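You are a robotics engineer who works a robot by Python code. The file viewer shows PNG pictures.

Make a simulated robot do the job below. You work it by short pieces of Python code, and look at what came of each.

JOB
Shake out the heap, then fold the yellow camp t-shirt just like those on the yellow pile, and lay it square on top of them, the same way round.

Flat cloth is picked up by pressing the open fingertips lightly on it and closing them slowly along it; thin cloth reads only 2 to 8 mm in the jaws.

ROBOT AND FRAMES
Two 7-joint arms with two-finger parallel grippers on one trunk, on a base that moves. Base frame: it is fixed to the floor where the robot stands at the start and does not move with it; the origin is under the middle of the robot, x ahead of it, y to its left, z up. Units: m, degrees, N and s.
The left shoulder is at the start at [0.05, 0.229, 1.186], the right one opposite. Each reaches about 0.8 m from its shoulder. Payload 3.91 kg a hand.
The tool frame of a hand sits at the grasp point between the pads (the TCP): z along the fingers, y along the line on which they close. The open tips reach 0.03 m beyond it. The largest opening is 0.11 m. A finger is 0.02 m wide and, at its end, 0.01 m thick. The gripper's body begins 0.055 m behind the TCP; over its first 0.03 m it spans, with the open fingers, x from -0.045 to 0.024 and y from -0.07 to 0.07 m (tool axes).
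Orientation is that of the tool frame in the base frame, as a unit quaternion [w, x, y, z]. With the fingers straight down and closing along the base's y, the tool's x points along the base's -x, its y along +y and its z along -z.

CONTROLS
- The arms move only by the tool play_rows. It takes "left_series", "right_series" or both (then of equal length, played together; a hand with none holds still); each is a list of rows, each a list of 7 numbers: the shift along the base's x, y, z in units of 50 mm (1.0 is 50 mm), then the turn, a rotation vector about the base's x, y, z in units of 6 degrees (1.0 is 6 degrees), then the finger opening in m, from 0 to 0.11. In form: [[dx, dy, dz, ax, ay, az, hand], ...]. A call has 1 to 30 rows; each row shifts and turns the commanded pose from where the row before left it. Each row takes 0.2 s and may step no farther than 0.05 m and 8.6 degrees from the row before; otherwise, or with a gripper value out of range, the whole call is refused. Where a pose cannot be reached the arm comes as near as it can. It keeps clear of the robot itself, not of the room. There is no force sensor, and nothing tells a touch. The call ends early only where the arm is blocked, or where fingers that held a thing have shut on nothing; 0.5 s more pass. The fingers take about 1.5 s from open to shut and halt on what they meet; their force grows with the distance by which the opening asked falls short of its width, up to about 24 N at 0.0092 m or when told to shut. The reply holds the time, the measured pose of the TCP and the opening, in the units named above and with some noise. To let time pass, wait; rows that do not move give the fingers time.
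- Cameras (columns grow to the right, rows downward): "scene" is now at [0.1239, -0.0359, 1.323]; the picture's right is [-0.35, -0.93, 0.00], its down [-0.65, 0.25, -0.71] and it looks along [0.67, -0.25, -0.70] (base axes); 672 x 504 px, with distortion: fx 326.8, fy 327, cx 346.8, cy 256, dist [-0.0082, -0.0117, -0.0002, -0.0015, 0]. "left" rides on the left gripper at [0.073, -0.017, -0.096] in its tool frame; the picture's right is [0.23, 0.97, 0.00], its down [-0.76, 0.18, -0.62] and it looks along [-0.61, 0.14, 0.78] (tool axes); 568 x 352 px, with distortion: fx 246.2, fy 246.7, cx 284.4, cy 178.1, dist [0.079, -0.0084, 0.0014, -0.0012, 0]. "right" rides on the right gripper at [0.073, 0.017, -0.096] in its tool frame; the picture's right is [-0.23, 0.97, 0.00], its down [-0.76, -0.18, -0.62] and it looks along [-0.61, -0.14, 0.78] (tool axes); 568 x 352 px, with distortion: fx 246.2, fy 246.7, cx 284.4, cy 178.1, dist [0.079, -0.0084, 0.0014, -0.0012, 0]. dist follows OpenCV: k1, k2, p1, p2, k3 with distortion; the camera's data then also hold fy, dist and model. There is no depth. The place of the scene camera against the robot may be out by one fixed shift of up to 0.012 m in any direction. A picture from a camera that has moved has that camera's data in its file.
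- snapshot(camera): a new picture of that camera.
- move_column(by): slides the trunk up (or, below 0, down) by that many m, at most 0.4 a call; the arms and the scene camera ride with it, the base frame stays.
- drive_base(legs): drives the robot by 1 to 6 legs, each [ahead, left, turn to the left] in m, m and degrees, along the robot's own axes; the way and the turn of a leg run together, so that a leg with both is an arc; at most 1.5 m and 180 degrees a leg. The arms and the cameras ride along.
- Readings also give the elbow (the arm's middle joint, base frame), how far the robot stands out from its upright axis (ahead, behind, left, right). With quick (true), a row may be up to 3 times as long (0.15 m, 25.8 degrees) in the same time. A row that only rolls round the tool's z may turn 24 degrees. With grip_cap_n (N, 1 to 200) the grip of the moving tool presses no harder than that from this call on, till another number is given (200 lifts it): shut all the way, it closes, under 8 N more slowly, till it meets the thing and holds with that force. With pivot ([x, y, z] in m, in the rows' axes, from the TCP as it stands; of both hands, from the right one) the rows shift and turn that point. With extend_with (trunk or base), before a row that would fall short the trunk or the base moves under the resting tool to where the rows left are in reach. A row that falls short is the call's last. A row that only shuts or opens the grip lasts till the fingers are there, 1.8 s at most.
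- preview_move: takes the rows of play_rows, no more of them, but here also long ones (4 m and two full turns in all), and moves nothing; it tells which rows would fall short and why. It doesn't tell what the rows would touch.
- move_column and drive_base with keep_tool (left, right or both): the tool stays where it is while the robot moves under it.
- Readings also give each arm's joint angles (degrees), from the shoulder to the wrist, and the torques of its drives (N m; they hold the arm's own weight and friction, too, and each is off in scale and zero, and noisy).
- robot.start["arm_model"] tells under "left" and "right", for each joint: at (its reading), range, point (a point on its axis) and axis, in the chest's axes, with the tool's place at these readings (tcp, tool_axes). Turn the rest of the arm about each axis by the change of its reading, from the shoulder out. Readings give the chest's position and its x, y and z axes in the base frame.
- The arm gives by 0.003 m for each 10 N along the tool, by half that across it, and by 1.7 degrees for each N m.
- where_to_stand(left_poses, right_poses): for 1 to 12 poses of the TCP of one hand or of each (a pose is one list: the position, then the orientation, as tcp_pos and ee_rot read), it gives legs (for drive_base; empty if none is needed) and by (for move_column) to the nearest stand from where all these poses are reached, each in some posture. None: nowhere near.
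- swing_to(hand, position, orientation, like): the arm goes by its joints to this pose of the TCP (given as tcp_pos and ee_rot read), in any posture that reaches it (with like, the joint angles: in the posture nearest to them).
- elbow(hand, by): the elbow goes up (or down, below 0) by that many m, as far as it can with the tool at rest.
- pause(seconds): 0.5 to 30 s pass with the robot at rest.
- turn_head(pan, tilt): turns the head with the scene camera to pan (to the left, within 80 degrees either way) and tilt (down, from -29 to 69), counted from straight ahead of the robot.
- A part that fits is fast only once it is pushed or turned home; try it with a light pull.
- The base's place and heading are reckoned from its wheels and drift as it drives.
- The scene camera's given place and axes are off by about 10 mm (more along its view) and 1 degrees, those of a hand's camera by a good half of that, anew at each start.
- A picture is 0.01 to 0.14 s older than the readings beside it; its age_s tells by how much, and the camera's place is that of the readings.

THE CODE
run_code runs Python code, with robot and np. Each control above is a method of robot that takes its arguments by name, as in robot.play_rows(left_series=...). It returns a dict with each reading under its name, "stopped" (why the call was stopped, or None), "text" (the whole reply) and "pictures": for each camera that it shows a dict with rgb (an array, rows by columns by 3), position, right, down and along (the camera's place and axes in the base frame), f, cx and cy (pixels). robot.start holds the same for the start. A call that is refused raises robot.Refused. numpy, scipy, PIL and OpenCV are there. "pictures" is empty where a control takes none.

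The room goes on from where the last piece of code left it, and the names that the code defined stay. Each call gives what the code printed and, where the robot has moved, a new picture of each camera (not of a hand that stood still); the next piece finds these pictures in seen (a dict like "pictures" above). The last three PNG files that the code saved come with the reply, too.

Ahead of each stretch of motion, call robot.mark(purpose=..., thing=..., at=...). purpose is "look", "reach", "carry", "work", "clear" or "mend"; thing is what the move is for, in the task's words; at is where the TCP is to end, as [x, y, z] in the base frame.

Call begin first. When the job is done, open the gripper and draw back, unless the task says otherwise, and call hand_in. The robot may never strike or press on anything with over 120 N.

Request:
begin()

```text
The code runs in /workdir/runs/start0.
time: 0.0
left_tcp_pos: [0.4817, 0.026, 1.1197]
left_ee_rot: [-0.003, -0.001, 1.0, 0.002]
left_width: 0.1099
left_joint angles: [106.5, 14.7, -90.8, 79.6, -74.6, 96.5, -114.3]
left_joint torques: [13.43, 1.07, 4.8, -1.19, 0.05, -0.19, 0.13]
left_elbow: [0.3419, 0.288, 1.2721]
right_tcp_pos: [0.2971, -0.2937, 1.1341]
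right_ee_rot: [0.003, 0.001, 1.0, -0.001]
right_width: 0.1099
right_joint angles: [-8.2, 113.7, 30.5, 131.0, -58.9, 89.4, -130.9]
right_joint torques: [5.27, 9.16, 4.56, -2.62, 0.01, 0.08, 0.01]
right_elbow: [0.0861, -0.5089, 1.316]
trunk travel left (down, up): [-0.406, 0.097]
robot x, y, heading: [-0.0011, 0.0029, 0.2]
stands out: [0.53, 0.3, 0.35, 0.58]
chest position: [-0.0, -0.0001, 1.1857]
chest axes: [[1.0, 0.0, 0.0], [0.0, 1.0, 0.0], [0.0, 0.0, 1.0]]
head pan, tilt: [-20.8, 44.4]
at 0 s; pictures: scene, right, left
```

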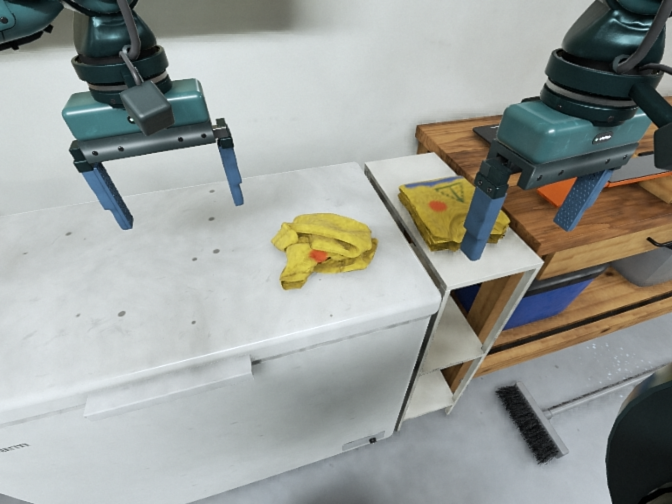

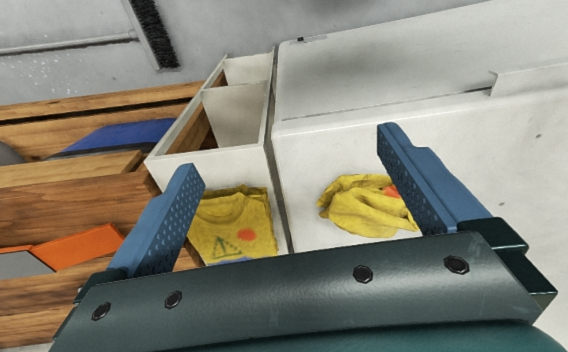

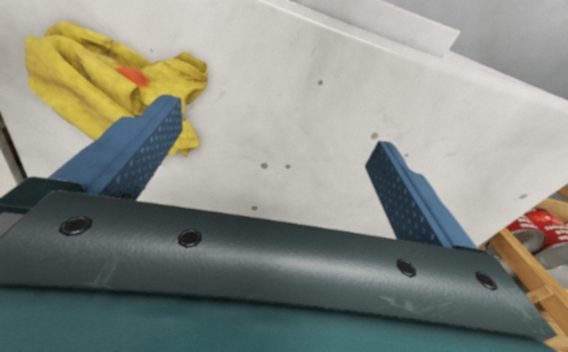

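```python
import cv2, os
from PIL import Image
print(os.getcwd())
S=robot.start
print(S.keys())
for k,v in S['pictures'].items():
    print(k,{a:(b if a!='rgb' else b.shape) for a,b in v.items()})
print(S['arm_model'])
def crop(p,box,sc,name):
    im=Image.fromarray(p['rgb'].astype(np.uint8)).crop(box)
    im=im.resize((int(im.width*sc),int(im.height*sc)),Image.BICUBIC); im.save(name); return name
crop(S['pictures']['scene'],(250,140,560,320),4,'a.png')
crop(S['pictures']['right'],(160,150,440,290),4,'b.png')
crop(S['pictures']['left'],(0,0,280,180),4,'c.png')
```

```text
/workdir/runs/start0
dict_keys(['stopped', 'text', 'time', 'left_tcp_pos', 'left_ee_rot', 'left_width', 'left_joint angles', 'left_joint torques', 'left_elbow', 'right_tcp_pos', 'right_ee_rot', 'right_width', 'right_joint angles', 'right_joint torques', 'right_elbow', 'trunk travel left (down, up)', 'robot x, y, heading', 'stands out', 'chest position', 'chest axes', 'head pan, tilt', 'pictures', 'arm_model'])
scene {'position': array([ 0.1239, -0.0359,  1.323 ]), 'right': array([-0.3549, -0.9349,  0.    ]), 'down': array([-0.6541,  0.2483, -0.7145]), 'along': array([ 0.668 , -0.2536, -0.6997]), 'f': 326.8, 'cx': 346.8, 'cy': 256.0, 'fy': 327.0, 'dist': array([-0.0082, -0.0117, -0.0002, -0.0015,  0.    ]), 'model': 'radial', 'age_s': 0.047, 'rgb': (504, 672, 3)}
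right {'position': array([ 0.2237, -0.2765,  1.2274]), 'right': array([ 2.289e-01,  9.734e-01, -3.000e-04]), 'down': array([ 0.7567, -0.1778,  0.6291]), 'along': array([ 0.6123, -0.1442, -0.7773]), 'f': 246.2, 'cx': 284.4, 'cy': 178.1, 'fy': 246.7, 'dist': array([ 0.079 , -0.0084,  0.0014, -0.0012,  0.    ]), 'model': 'radial', 'age_s': 0.038, 'rgb': (352, 568, 3)}
left {'position': array([0.4096, 0.0084, 1.2141]), 'right': array([-0.2288,  0.9735,  0.0039]), 'down': array([0.7645, 0.1772, 0.6198]), 'along': array([ 0.6027,  0.1448, -0.7847]), 'f': 246.2, 'cx': 284.4, 'cy': 178.1, 'fy': 246.7, 'dist': array([ 0.079 , -0.0084,  0.0014, -0.0012,  0.    ]), 'model': 'radial', 'age_s': 0.028, 'rgb': (352, 568, 3)}
{'left': {'at': [106.51, 14.72, -90.81, 79.61, -74.62, 96.48, -114.28], 'range': [[-66.0, 170.0], [-23.0, 147.0], [-147.0, 147.0], [2.0, 144.0], [-164.0, 164.0], [-115.0, 115.0], [-172.0, 172.0]], 'point': [[0.05, 0.1646, 0.0], [0.05, 0.229, 0.0], [0.1362, 0.2526, 0.0256], [0.3424, 0.2884, 0.0864], [0.3992, 0.21, 0.1019], [0.483, 0.0253, 0.1238], [0.4827, 0.0255, 0.0688]], 'axis': [[0.0, -1.0, 0.0], [-0.2842, 0.0, 0.9588], [-0.9273, -0.254, -0.2749], [0.2808, 0.0136, -0.9597], [-0.4108, 0.9054, -0.1073], [0.9108, 0.4127, -0.0041], [0.006, -0.0033, 1.0]], 'slides': [False, False, False, False, False, False, False], 'tcp': [0.4819, 0.0259, -0.0662], 'tool_axes': [[-1.0, -0.0017, 0.006], [-0.0017, 1.0, 0.0033], [-0.006, 0.0033, -1.0]]}, 'right': {'at': [-8.24, 113.68, 30.53, 131.01, -58.93, 89.44, -130.87], 'range': [[-66.0, 170.0], [-23.0, 147.0], [-147.0, 147.0], [2.0, 144.0], [-164.0, 164.0], [-115.0, 115.0], [-172.0, 172.0]], 'point': [[0.05, -0.1646, 0.0], [0.05, -0.229, 0.0], [0.0554, -0.3142, 0.037], [0.0862, -0.5088, 0.13], [0.1621, -0.4475, 0.1397], [0.2959,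 -0.2935, 0.1384], [0.2963, -0.2936, 0.0834]], 'axis': [[0.0, -1.0, 0.0], [-0.9897, 0.0, 0.1434], [0.0576, -0.9158, 0.3975], [-0.3897, 0.3459, 0.8535], [0.6558, 0.7549, -0.0066], [-0.7549, 0.6558, -0.0058], [0.0065, -0.0014, -1.0]], 'slides': [False, False, False, False, False, False, False], 'tcp': [0.2971, -0.2938, -0.0516], 'tool_axes': [[-1.0, 0.0018, -0.0065], [0.0019, 1.0, -0.0013], [0.0065, -0.0014, -1.0]]}}
at 0 s; pictures: a.png, b.png, c.png
```

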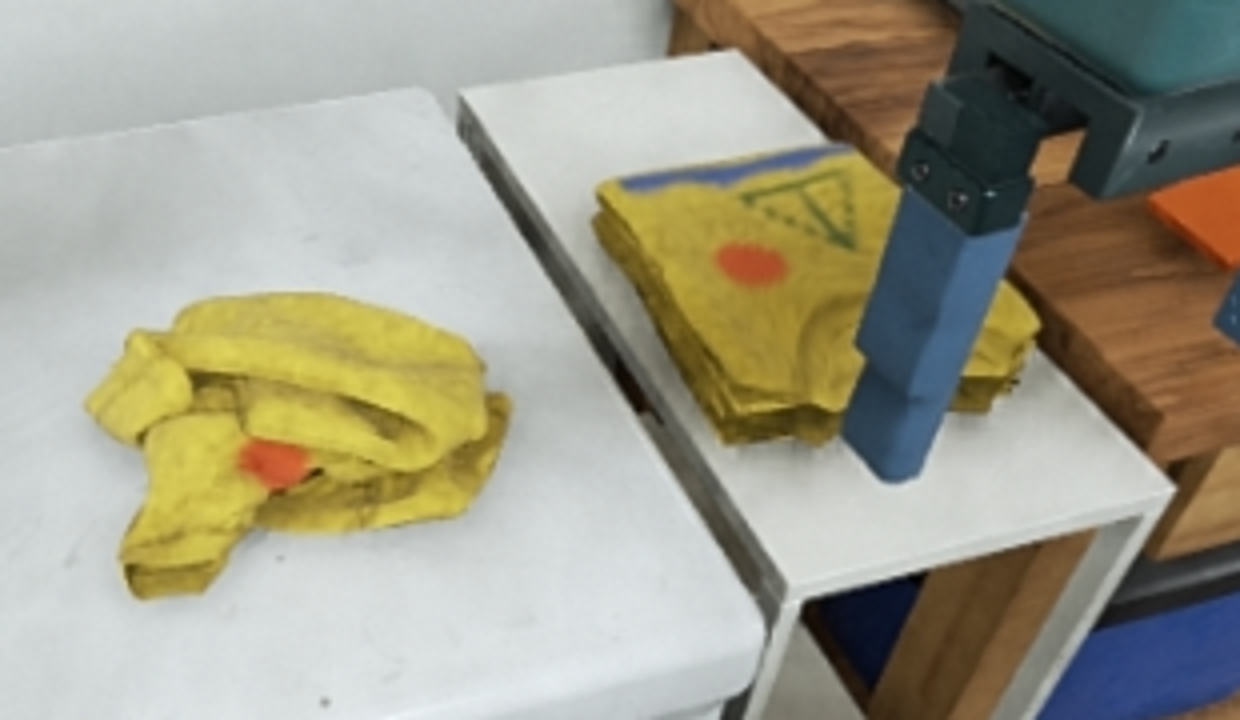

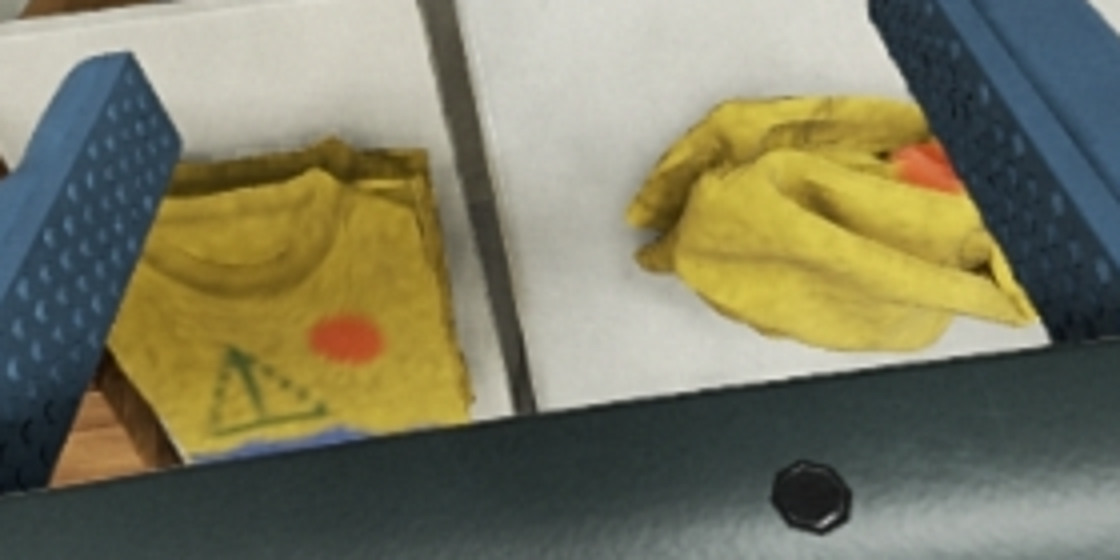

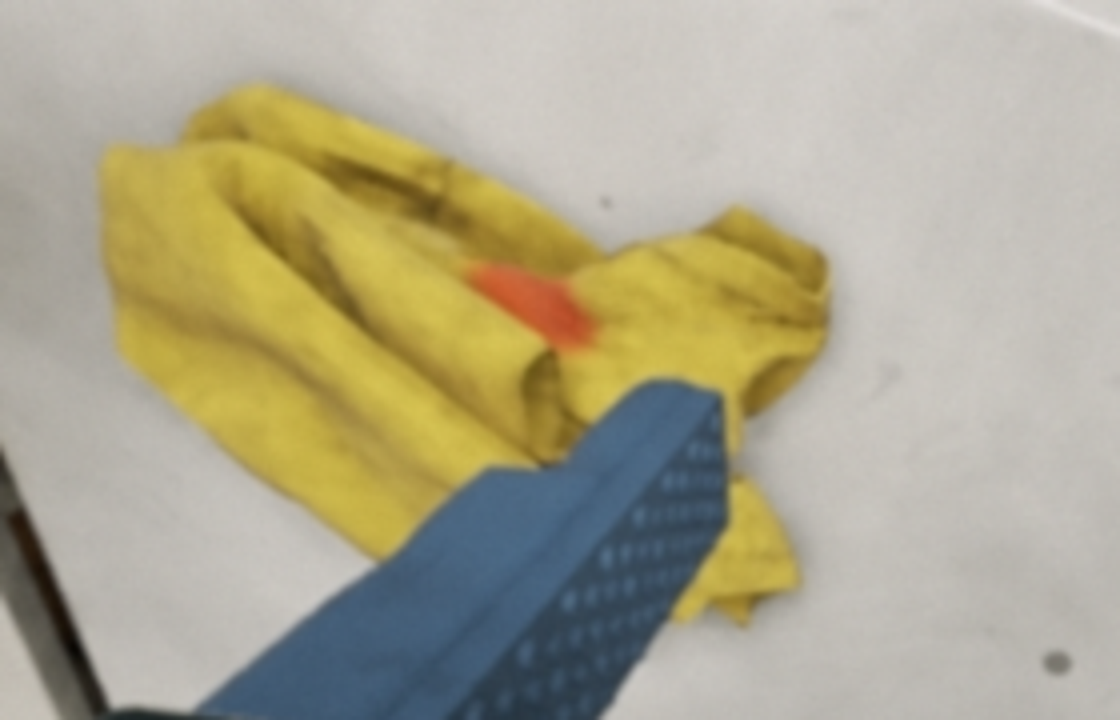

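```python
from scipy.spatial.transform import Rotation as Rot
def K(p): return np.array([[p['f'],0,p['cx']],[0,p.get('fy',p['f']),p['cy']],[0,0,1.]])
def Rm(p): return np.stack([p['right'],p['down'],p['along']],1)
def ray(p,uv):
    u=cv2.undistortPoints(np.array(uv,float).reshape(-1,1,2),K(p),np.array(p['dist'],float)).reshape(-1,2)
    d=np.c_[u,np.ones(len(u))]@Rm(p).T
    return d/np.linalg.norm(d,axis=1,keepdims=True)
def onz(p,uv,z):
    d=ray(p,uv); o=np.array(p['position']); r=o+d*((z-o[2])/d[:,2])[:,None]
    return r[0] if np.ndim(uv)==1 else r
def proj(p,X):
    X=np.array(X,float).reshape(-1,3); c=(X-p['position'])@Rm(p)
    uv,_=cv2.projectPoints(c,np.zeros(3),np.zeros(3),K(p),np.array(p['dist'],float))
    return uv.reshape(-1,2)
def tri(*obs):
    A=np.zeros((3,3));b=np.zeros(3)
    L=[]
    for p,uv in obs:
        d=ray(p,uv)[0];o=np.array(p['position']);M=np.eye(3)-np.outer(d,d);A+=M;b+=M@o;L.append((M,o))
    X=np.linalg.solve(A,b)
    return X.round(4),[round(float(np.linalg.norm(M@(X-o))),4) for M,o in L]
def ortho(p,z,xr,yr,res=0.001,name=None,grid=0.05):
    # top view: up = +x, left=+y
    xs=np.arange(xr[1],xr[0],-res);ys=np.arange(yr[1],yr[0],-res)
    X,Y=np.meshgrid(xs,ys,indexing='ij');P=np.stack([X,Y,np.full_like(X,z)],-1).reshape(-1,3)
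    c=(P-p['position'])@Rm(p)
    x=c[:,0]/c[:,2];y=c[:,1]/c[:,2];k1,k2,p1,p2,k3=p['dist'];r2=x*x+y*y
    f=1+k1*r2+k2*r2**2+k3*r2**3
    u=p['f']*(x*f+2*p1*x*y+p2*(r2+2*x*x))+p['cx'];v=p.get('fy',p['f'])*(y*f+p1*(r2+2*y*y)+2*p2*x*y)+p['cy']
    bad=(c[:,2]<0.02)|(r2>3.0);u[bad]=-10;v[bad]=-10
    im=cv2.remap(p['rgb'].astype(np.uint8),u.reshape(X.shape).astype(np.float32),v.reshape(X.shape).astype(np.float32),cv2.INTER_CUBIC)
    if grid:
        ov=im.copy()
        for gx in np.arange(np.ceil(xr[0]/grid)*grid,xr[1],grid):
            r=int(round((xr[1]-gx)/res));cv2.line(ov,(0,r),(im.shape[1],r),(0,0,255),1)
        for gy in np.arange(np.ceil(yr[0]/grid)*grid,yr[1],grid):
            r=int(round((yr[1]-gy)/res));cv2.line(ov,(r,0),(r,im.shape[0]),(0,0,255),1)
        im=cv2.addWeighted(im,0.8,ov,0.2,0)
        for gx in np.arange(np.ceil(xr[0]/grid)*grid,xr[1],grid):
            r=int(round((xr[1]-gx)/res));cv2.putText(im,'%.2f'%gx,(2,r-2),0,0.4,(200,0,0),1)
        for gy in np.arange(np.ceil(yr[0]/grid)*grid,yr[1],grid):
            r=int(round((yr[1]-gy)/res));cv2.putText(im,'%.2f'%gy,(r+1,12),0,0.4,(200,0,0),1)
    if name: Image.fromarray(im).save(name)
    return im
P0=S['pictures'];sc,ri,le=P0['scene'],P0['right'],P0['left']
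print('sun heap',tri((sc,(250+275/4,140+463/4)),(le,(535/4,305/4))))
print('sun pile',tri((sc,(250+752/4,140+264/4)),(ri,(160+346/4,150+339/4))))
print('tent top',tri((sc,(250+853/4,140+248/4)),(ri,(160+233/4,150+348/4))))
print('shelf FR',tri((sc,(543,262)),(ri,(144,162))))
print('shelf FL',tri((sc,(447.5,288)),(ri,(264,144))))
print('spot',tri((sc,(216,251.5)),(le,(264,166))))
print('spot',tri((sc,(195,259)),(le,(288,166.5))))
print('spot',tri((sc,(211,219)),(le,(254.5,208))))
print('spot',tri((sc,(122,313.5)),(le,(374,135.5))))
print('spot',tri((sc,(194,322)),(le,(320,82.5))))
```

```text
sun heap (array([ 0.537 , -0.1385,  0.9098]), [0.0, 0.0])
sun pile (array([ 0.6424, -0.4633,  0.8695]), [0.003, 0.003])
tent top (array([ 0.631 , -0.5254,  0.8728]), [0.0029, 0.0029])
shelf FR (array([ 0.4414, -0.6168,  0.8146]), [0.0026, 0.0026])
shelf FL (array([ 0.4452, -0.3689,  0.8289]), [0.0035, 0.0035])
spot (array([0.6432, 0.0345, 0.8866]), [0.0039, 0.0039])
spot (array([0.6372, 0.0735, 0.8848]), [0.0041, 0.0041])
spot (array([0.7143, 0.0319, 0.9133]), [0.0032, 0.0032])
spot (array([0.5643, 0.1991, 0.8638]), [0.0066, 0.0066])
spot (array([0.5036, 0.0864, 0.8661]), [0.0043, 0.0043])
at 0 s; pictures: none, as the robot has not moved
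```

```python
ortho(sc,0.87,(0.3,1.0),(-0.8,0.7),0.0012,'a.png')
ortho(ri,0.87,(0.3,0.8),(-0.8,0.1),0.001,'b.png')
ortho(le,0.87,(0.3,1.0),(-0.4,0.8),0.0012,'c.png')
```

```text
at 0 s; pictures: a.png, b.png, c.png
```

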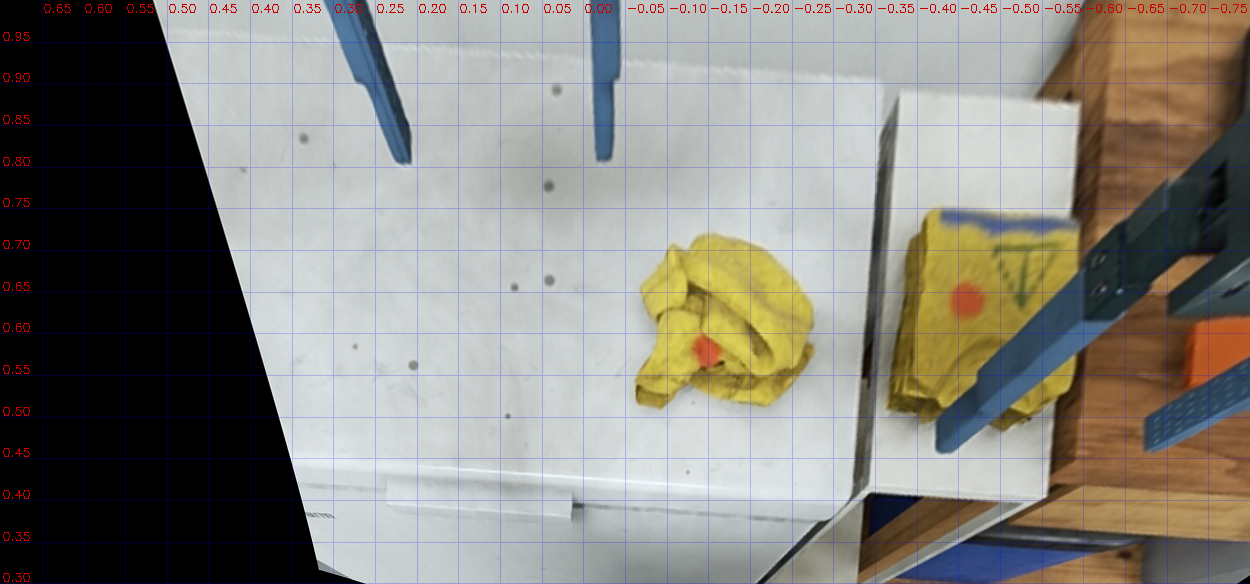

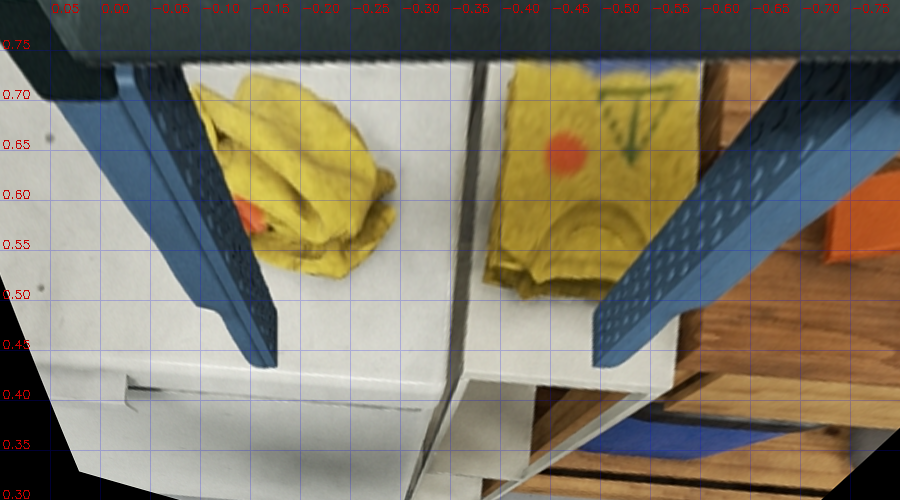

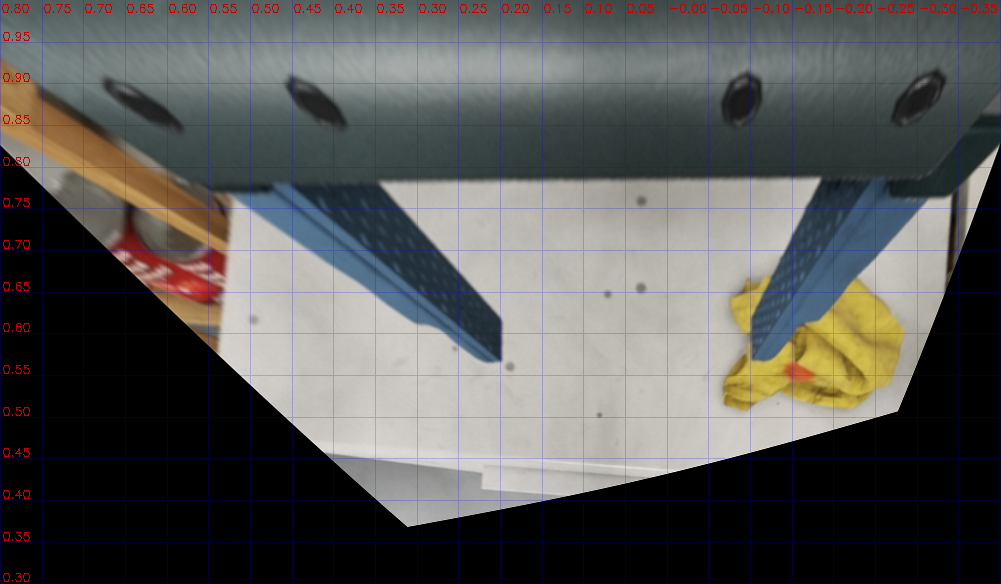

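```python
import time
def snap(cam,n=1):
    ps=[robot.snapshot(camera=cam)['pictures'][cam] for i in range(n)]
    p=dict(ps[-1]);p['rgb']=np.mean([q['rgb'] for q in ps],0).round().astype(np.uint8);return p
t=time.time()
sc=snap('scene',4);ri=snap('right',4);le=snap('left',4)
print(time.time()-t)
print('freezer bottom',onz(sc,[(394,432),(300,462),(215,500)],0.0))
print('front top edge',onz(sc,[(438,300),(250,343),(5,410)],0.87))
crop(sc,(260,200,390,300),9,'a.png')
crop(ri,(180,170,300,275),9,'b.png')
crop(sc,(385,165,525,265),9,'c.png')
r=robot.snapshot(camera='scene');print(r['text'])
```

```text
5.096401691436768
freezer bottom [[ 0.44393939 -0.34706028  0.        ]
 [ 0.47354434  0.00738179  0.        ]
 [ 0.46403739  0.29959838  0.        ]]
front top edge [[ 0.39736652 -0.30998474  0.87      ]
 [ 0.42876036  0.00962964  0.87      ]
 [ 0.44062825  0.34238874  0.87      ]]
taken
at 0 s; pictures: a.png, b.png, c.png
```

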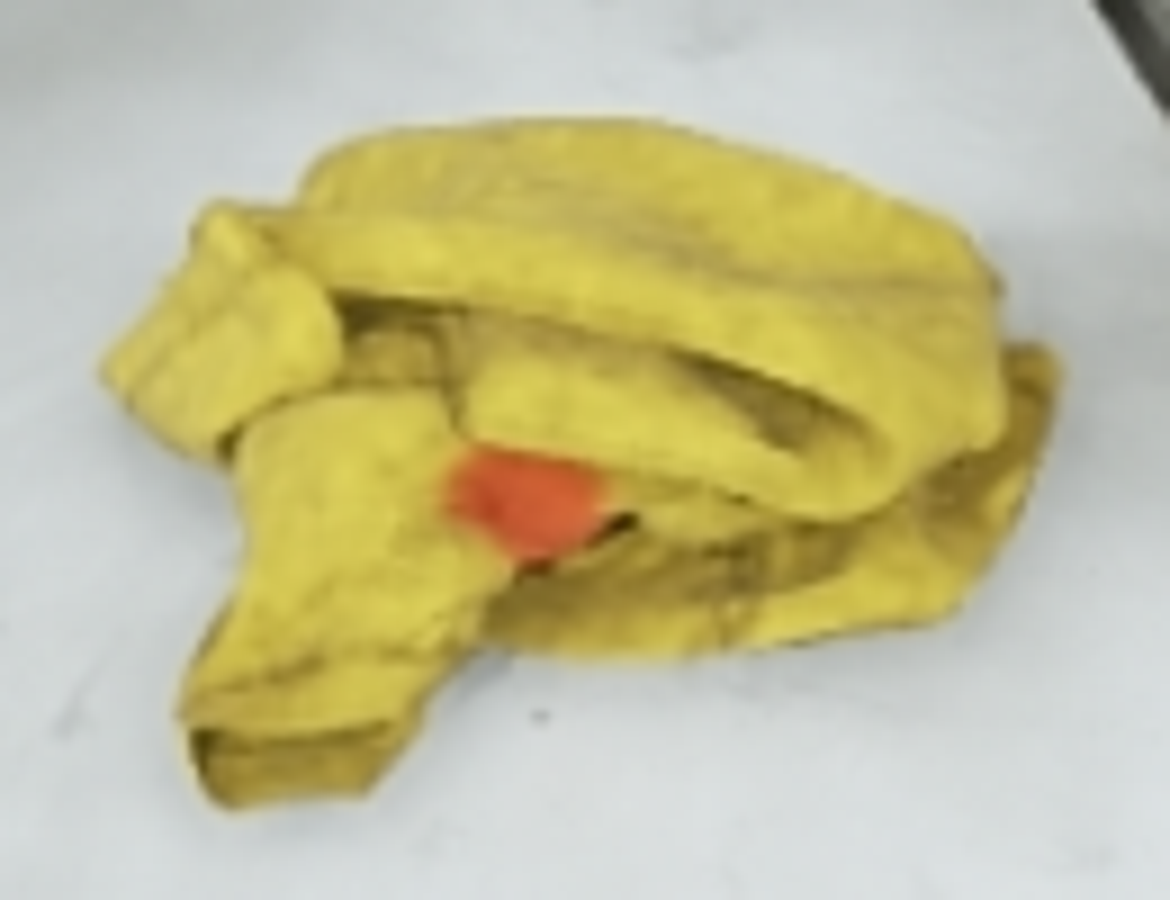

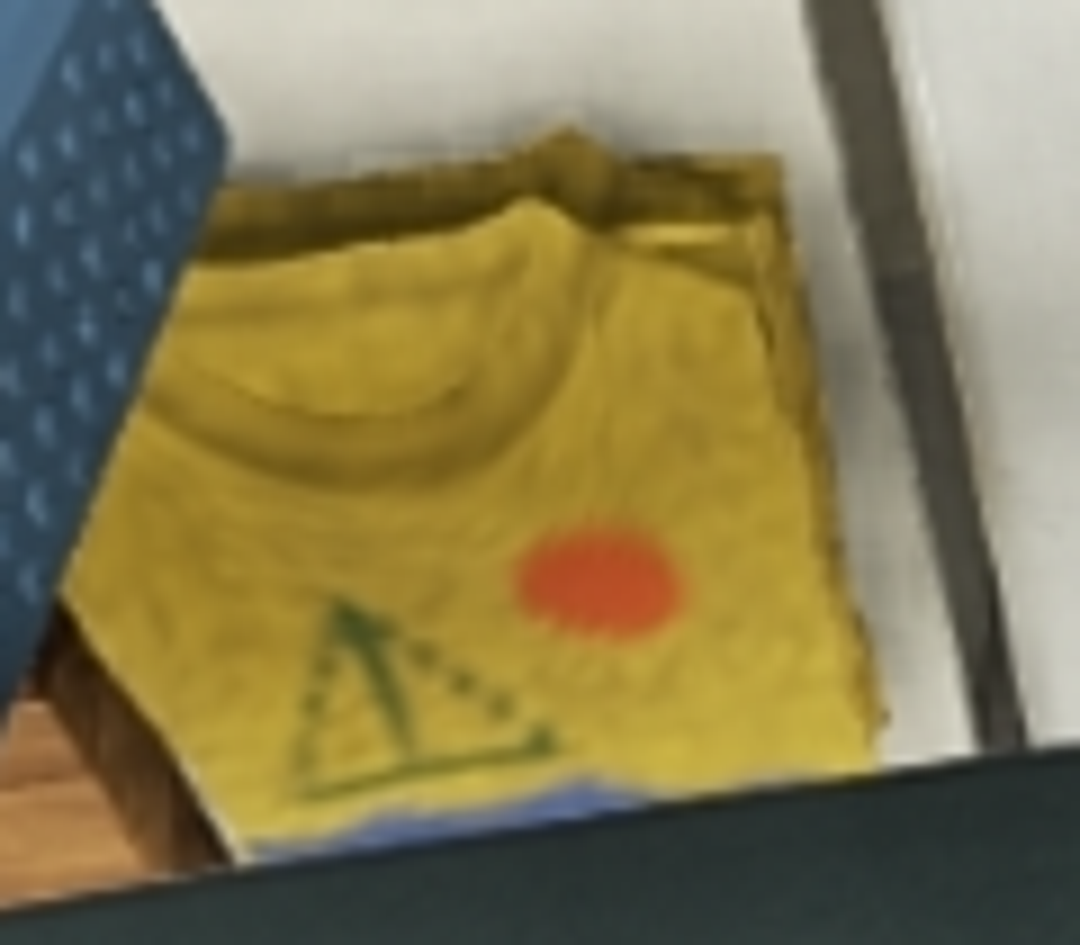

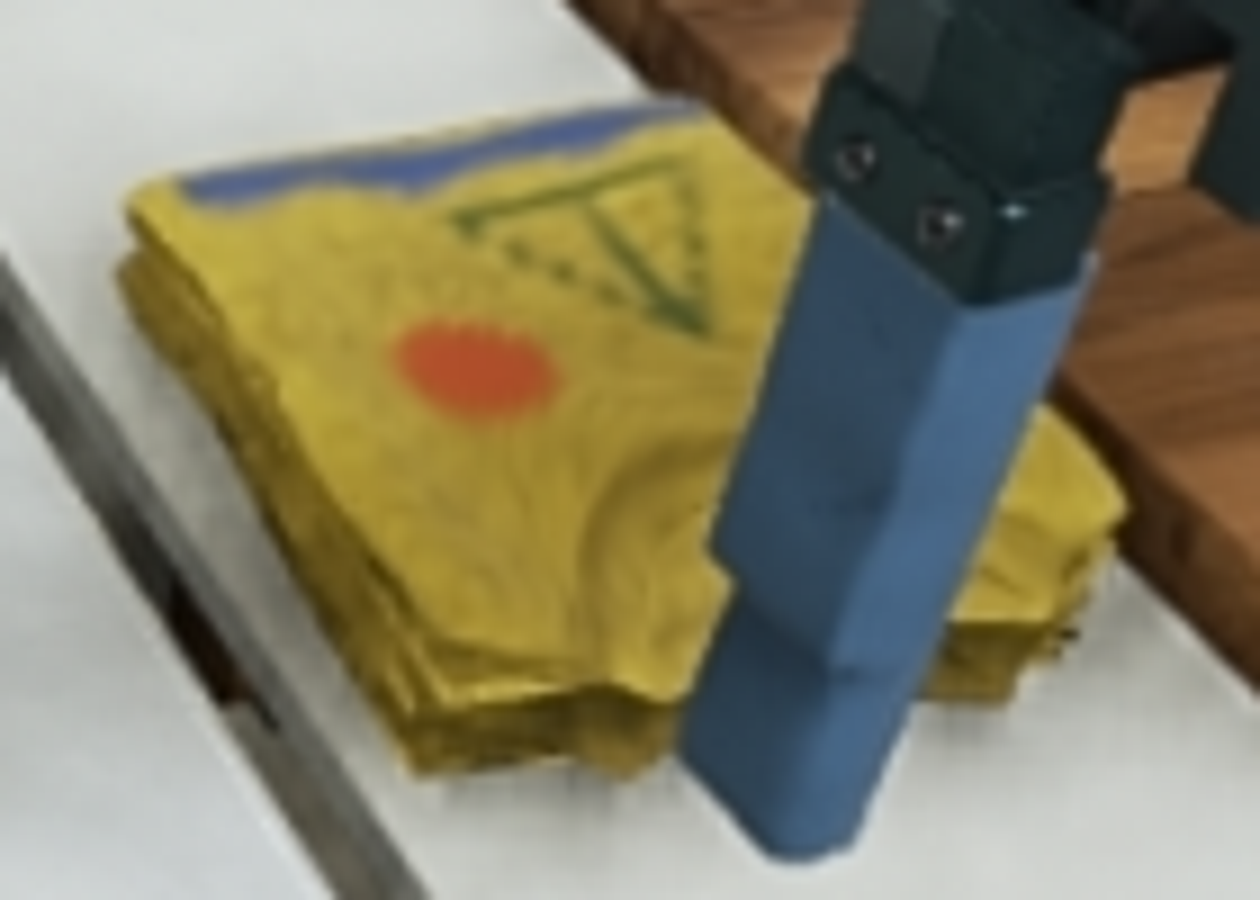

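```python
sc0,ri0,le0=sc,ri,le
robot.mark(purpose="look",thing="the heap and the room in front of the freezer",at=[0.4817,0.026,1.1197])
r=robot.turn_head(pan=0,tilt=55);print(r['text'])
sc=snap('scene',3)
print({k:v for k,v in sc.items() if k!='rgb'})
```

```text
time: 1.2
left_tcp_pos: [0.4817, 0.026, 1.1197]
left_ee_rot: [-0.003, -0.001, 1.0, 0.002]
left_width: 0.1099
left_joint angles: [106.5, 14.7, -90.8, 79.6, -74.6, 96.5, -114.3]
left_joint torques: [13.34, 0.93, 4.93, -0.99, 0.09, -0.18, 0.12]
left_elbow: [0.3419, 0.288, 1.2721]
right_tcp_pos: [0.2971, -0.2937, 1.1341]
right_ee_rot: [0.003, 0.001, 1.0, -0.001]
right_width: 0.1099
right_joint angles: [-8.2, 113.7, 30.5, 131.0, -58.9, 89.4, -130.9]
right_joint torques: [5.37, 8.94, 4.73, -2.45, 0.0, 0.06, -0.01]
right_elbow: [0.0861, -0.5089, 1.316]
trunk travel left (down, up): [-0.406, 0.097]
robot x, y, heading: [-0.0011, 0.0029, 0.2]
stands out: [0.53, 0.3, 0.35, 0.58]
chest position: [-0.0, -0.0001, 1.1857]
chest axes: [[1.0, 0.0, 0.0], [0.0, 1.0, 0.0], [0.0, 0.0, 1.0]]
head pan, tilt: [0.0, 55.0]
{'position': array([ 0.1171, -0.    ,  1.3055]), 'right': array([-2.e-04, -1.e+00,  0.e+00]), 'down': array([-8.187e-01,  1.000e-04, -5.742e-01]), 'along': array([ 5.742e-01, -1.000e-04, -8.187e-01]), 'f': 326.8, 'cx': 346.8, 'cy': 256.0, 'fy': 327.0, 'dist': array([-0.0082, -0.0117, -0.0002, -0.0015,  0.    ]), 'model': 'radial', 'age_s': 0.024}
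at 1 s; pictures: scene
```

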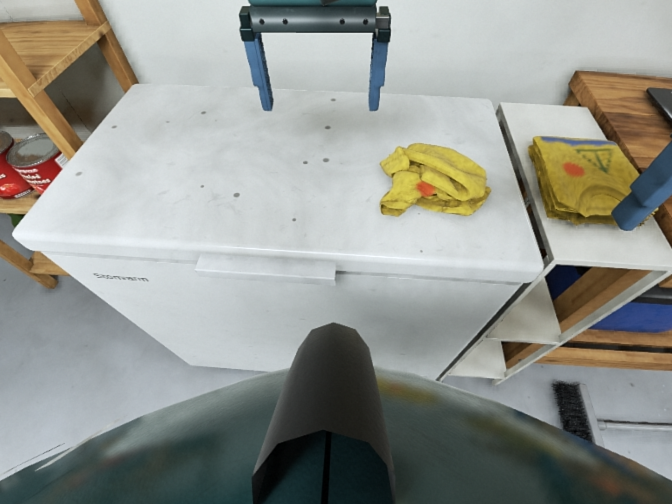

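```python
R0=np.diag([-1.,1,-1])
def RR(yaw=0,tilt=0,roll=0,az=None):
    # fingers down, closing along y turned by yaw; tilt leans the fingertips toward azimuth az (default yaw)
    az=yaw if az is None else az
    ax=np.array([np.sin(np.radians(az)),-np.cos(np.radians(az)),0])
    return Rot.from_rotvec(ax*np.radians(tilt))*Rot.from_euler('z',yaw,degrees=True)*Rot.from_euler('x',roll,degrees=True)*Rot.from_matrix(R0)
def q2R(q): return Rot.from_quat([q[1],q[2],q[3],q[0]])
def R2q(R): q=R.as_quat(); return [float(q[3]),float(q[0]),float(q[1]),float(q[2])]
last=r
CMD={h:[np.array(r[h+'_tcp_pos']),q2R(r[h+'_ee_rot']),0.11] for h in('left','right')}
def sync(r,hands=('left','right')):
    for h in hands: CMD[h][0]=np.array(r[h+'_tcp_pos']);CMD[h][1]=q2R(r[h+'_ee_rot'])
def build(L=None,R=None,step=0.04,ang=7.5,n=None):
    # L,R: lists of (pos,rot,width) waypoints (None keeps); same count when both are given
    W={'left':L,'right':R};W={h:w for h,w in W.items() if w is not None}
    cur={h:list(CMD[h]) for h in W};rows={h:[] for h in W}
    m=len(next(iter(W.values())))
    for i in range(m):
        tg={};N=1
        for h in W:
            w=W[h][i] if W[h][i] is not None else (None,None,None)
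            t=[np.array(w[0],float) if w[0] is not None else cur[h][0],w[1] if w[1] is not None else cur[h][1],w[2] if w[2] is not None else cur[h][2]]
            tg[h]=t
            st=step[i] if isinstance(step,(list,tuple)) else step
            N=max(N,int(np.ceil(np.linalg.norm(t[0]-cur[h][0])/st-1e-6)),int(np.ceil(np.degrees((t[1]*cur[h][1].inv()).magnitude())/ang-1e-6)))
        if n is not None and n[i]: N=max(N,n[i])
        for h in W:
            t=tg[h];d=(t[0]-cur[h][0])/N/0.05;a=np.degrees((t[1]*cur[h][1].inv()).as_rotvec())/N/6
            for k in range(N): rows[h].append([*map(float,d),*map(float,a),float(np.clip(cur[h][2]+(t[2]-cur[h][2])*(k+1)/N,0,0.11))])
            cur[h]=t
    return rows,cur
def brief(r):
    print('t',r['time'],'stopped',r['stopped'])
    for h in('left','right'):
        e=np.array(r[h+'_tcp_pos'])-CMD[h][0]
        print(h,r[h+'_tcp_pos'],'err',(e*1000).round(1),'rot err %.1f'%np.degrees((q2R(r[h+'_ee_rot'])*CMD[h][1].inv()).magnitude()),'w',r[h+'_width'],'q',r[h+'_joint angles'],'tq',r[h+'_joint torques'],'elb',r[h+'_elbow'])
    print('base',r['robot x, y, heading'],'chest',r['chest position'],'out',r['stands out'])
def prev(L=None,R=None,**k):
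    rows,cur=build(L,R,**k)
    if len(next(iter(rows.values())))>30:
        k2=dict(k);k2.update(step=1.0,ang=60,n=None);rows,cur=build(L,R,**k2)
    rr=robot.preview_move(**{h+'_series':v for h,v in rows.items()});print(rr['text']);return rr
def go(L=None,R=None,extra={},show=True,**k):
    global last
    rows,cur=build(L,R,**k);N=len(next(iter(rows.values())))
    for s in range(0,N,30):
        r=robot.play_rows(**{h+'_series':v[s:s+30] for h,v in rows.items()},**extra);last=r
        if r['stopped']:
            print(r['text']);sync(r,rows.keys());return r
    for h in cur: CMD[h]=cur[h]
    if show: brief(r)
    return r
ortho(ri0,0.15,(0.1,0.7),(-0.8,0.6),0.002,'a.png')
for x,t in[(0.62,0),(0.66,0),(0.70,0),(0.72,30),(0.76,30),(0.8,40)]:
    print(x,t);prev(L=[((x,0.2,0.9),RR(0,t),0.05)])
print(robot.where_to_stand(left_poses=[[0.8,0.2,0.9]+R2q(RR())],right_poses=[[0.8,-0.2,0.9]+R2q(RR())])['text'])
print(robot.where_to_stand(left_poses=[[0.9,0.2,0.9]+R2q(RR())],right_poses=[[0.9,-0.2,0.9]+R2q(RR())])['text'])
```

```text
0.62 0
every row is in reach
0.66 0
left hand would fall short: row 9 (row 9: joint 7 at its end (1 is at the shoulder); short by 0.011 m and 0.0 degrees; the last pose is in reach with the trunk moved by -0.05 m; with extend_with the robot looks for a place from which the rows are in reach)
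0.7 0
left hand would fall short: row 8, 9 (row 8: joint 7 at its end (1 is at the shoulder); short by 0.033 m and 0.0 degrees; no clear posture reaches the last pose from here; it does with the base 0.1 m ahead and 0.0 to the left; with extend_with the robot looks for a place from which the rows are in reach)
0.72 30
every row is in reach
0.76 30
left hand would fall short: row 10 (row 10: joint 4, 7 at its end (1 is at the shoulder); short by 0.028 m and 2.0 degrees; no clear posture reaches the last pose from here; it does with the base 0.1 m ahead and 0.0 to the left; with extend_with the robot looks for a place from which the rows are in reach)
0.8 40
left hand would fall short: row 10, 11 (row 10: the arm is stretched; short by 0.015 m and 1.0 degrees; no clear posture reaches the last pose from here; it does with the base 0.1 m ahead and 0.0 to the left; with extend_with the robot looks for a place from which the rows are in reach)
legs: None
by: None
legs: None
by: None
at 1 s; pictures: scene, a.png
```

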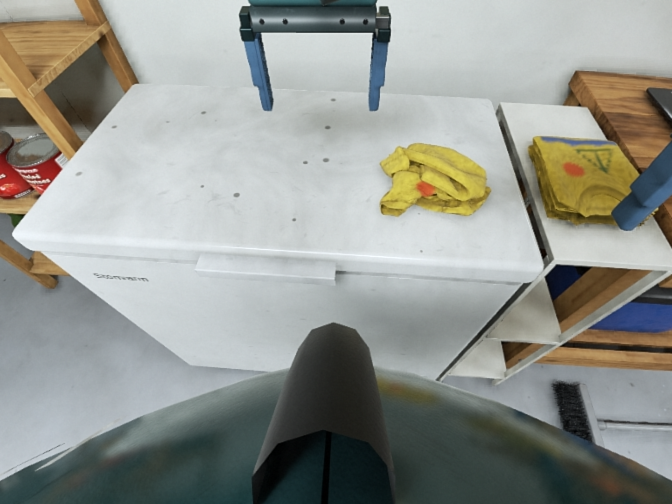

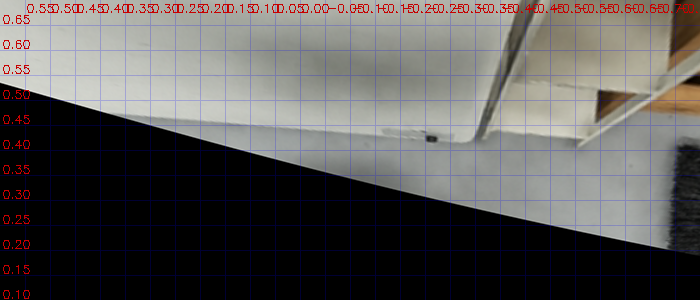

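```python
for x in (0.64,0.66,0.68,0.70,0.72,0.74,0.76,0.78):
    print(x,robot.where_to_stand(left_poses=[[x,0.2,0.9]+R2q(RR())],right_poses=[[x,-0.2,0.9]+R2q(RR())])['text'].replace('\n',' '))
for x in (0.7,0.75,0.8,0.85):
    print(x,robot.where_to_stand(left_poses=[[x,0.1,0.9]+R2q(RR())])['text'].replace('\n',' '))
for x in (0.75,0.8,0.85,0.9):
    print(x,robot.where_to_stand(left_poses=[[x,0.2,0.9]+R2q(RR(0,35))],right_poses=[[x,-0.2,0.9]+R2q(RR(0,35))])['text'].replace('\n',' '))
```

```text
0.64 legs: [[0.075, 0.0, 0.0]] by: -0.1
0.66 legs: [[0.075, 0.0, 0.0]] by: -0.1
0.68 legs: [[0.075, 0.0, 0.0]] by: -0.1
0.7 legs: [[0.075, 0.0, 0.0]] by: -0.1
0.72 legs: None by: None
0.74 legs: None by: None
0.76 legs: None by: None
0.78 legs: None by: None
0.7 legs: [[0.075, 0.0, 0.0], [0.0, 0.0, -30.0]] by: 0.0
0.75 legs: [[0.075, 0.0, 0.0], [0.0, 0.0, -60.0]] by: 0.0
0.8 legs: [[0.075, 0.0, 0.0], [0.0, 0.0, -60.0]] by: -0.1
0.85 legs: [[0.075, 0.0, 0.0], [0.0, 0.0, -60.0]] by: -0.1
0.75 legs: [[0.075, 0.0, 0.0]] by: -0.1
0.8 legs: [[0.075, 0.0, 0.0]] by: -0.1
0.85 legs: None by: None
0.9 legs: None by: None
at 1 s; pictures: scene
```

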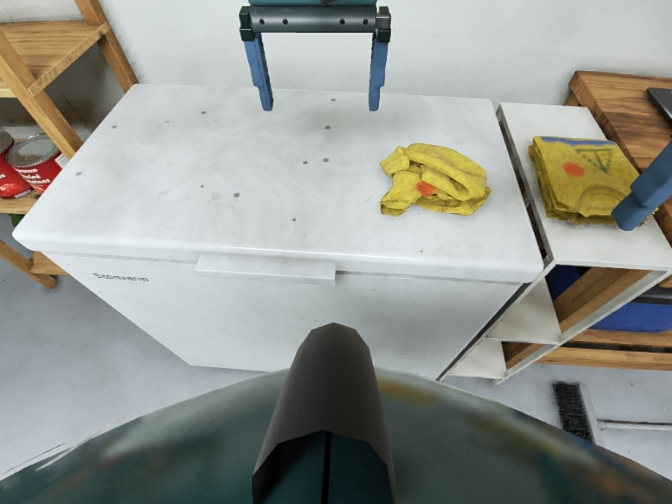

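```python
sc1=sc
robot.mark(purpose="reach",thing="the heap (yellow camp t-shirt)",at=[0.56,0.026,1.12])
r=robot.drive_base(legs=[[0.08,0,0]]);last=r;sync(r);print(r['text'])
sc=snap('scene',3);ri=snap('right',3);le=snap('left',3)
sc2,ri2,le2=sc,ri,le
Image.fromarray(le['rgb']).resize((1420,880),Image.BICUBIC).save('a.png')
Image.fromarray(ri['rgb']).resize((1420,880),Image.BICUBIC).save('b.png')
```

```text
time: 2.6
left_tcp_pos: [0.5626, 0.0257, 1.1192]
left_ee_rot: [-0.003, -0.001, 1.0, 0.002]
left_width: 0.1099
left_joint angles: [106.5, 14.7, -90.8, 79.6, -74.6, 96.5, -114.3]
left_joint torques: [13.58, 1.6, 4.68, -1.22, 0.08, -0.14, 0.12]
left_elbow: [0.423, 0.2881, 1.272]
right_tcp_pos: [0.3777, -0.2938, 1.134]
right_ee_rot: [0.003, 0.001, 1.0, -0.001]
right_width: 0.1099
right_joint angles: [-8.2, 113.7, 30.5, 131.0, -58.9, 89.4, -130.9]
right_joint torques: [5.42, 8.85, 4.73, -2.57, 0.03, 0.07, -0.01]
right_elbow: [0.166, -0.5091, 1.3159]
trunk travel left (down, up): [-0.406, 0.097]
robot x, y, heading: [0.0809, 0.0014, -0.1]
stands out: [0.53, 0.3, 0.35, 0.58]
chest position: [0.0807, -0.0001, 1.1857]
chest axes: [[1.0, -0.0004, -0.0006], [0.0004, 1.0, 0.0], [0.0006, 0.0, 1.0]]
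head pan, tilt: [0.0, 55.0]
at 3 s; pictures: scene, right, left, a.png, b.png
```

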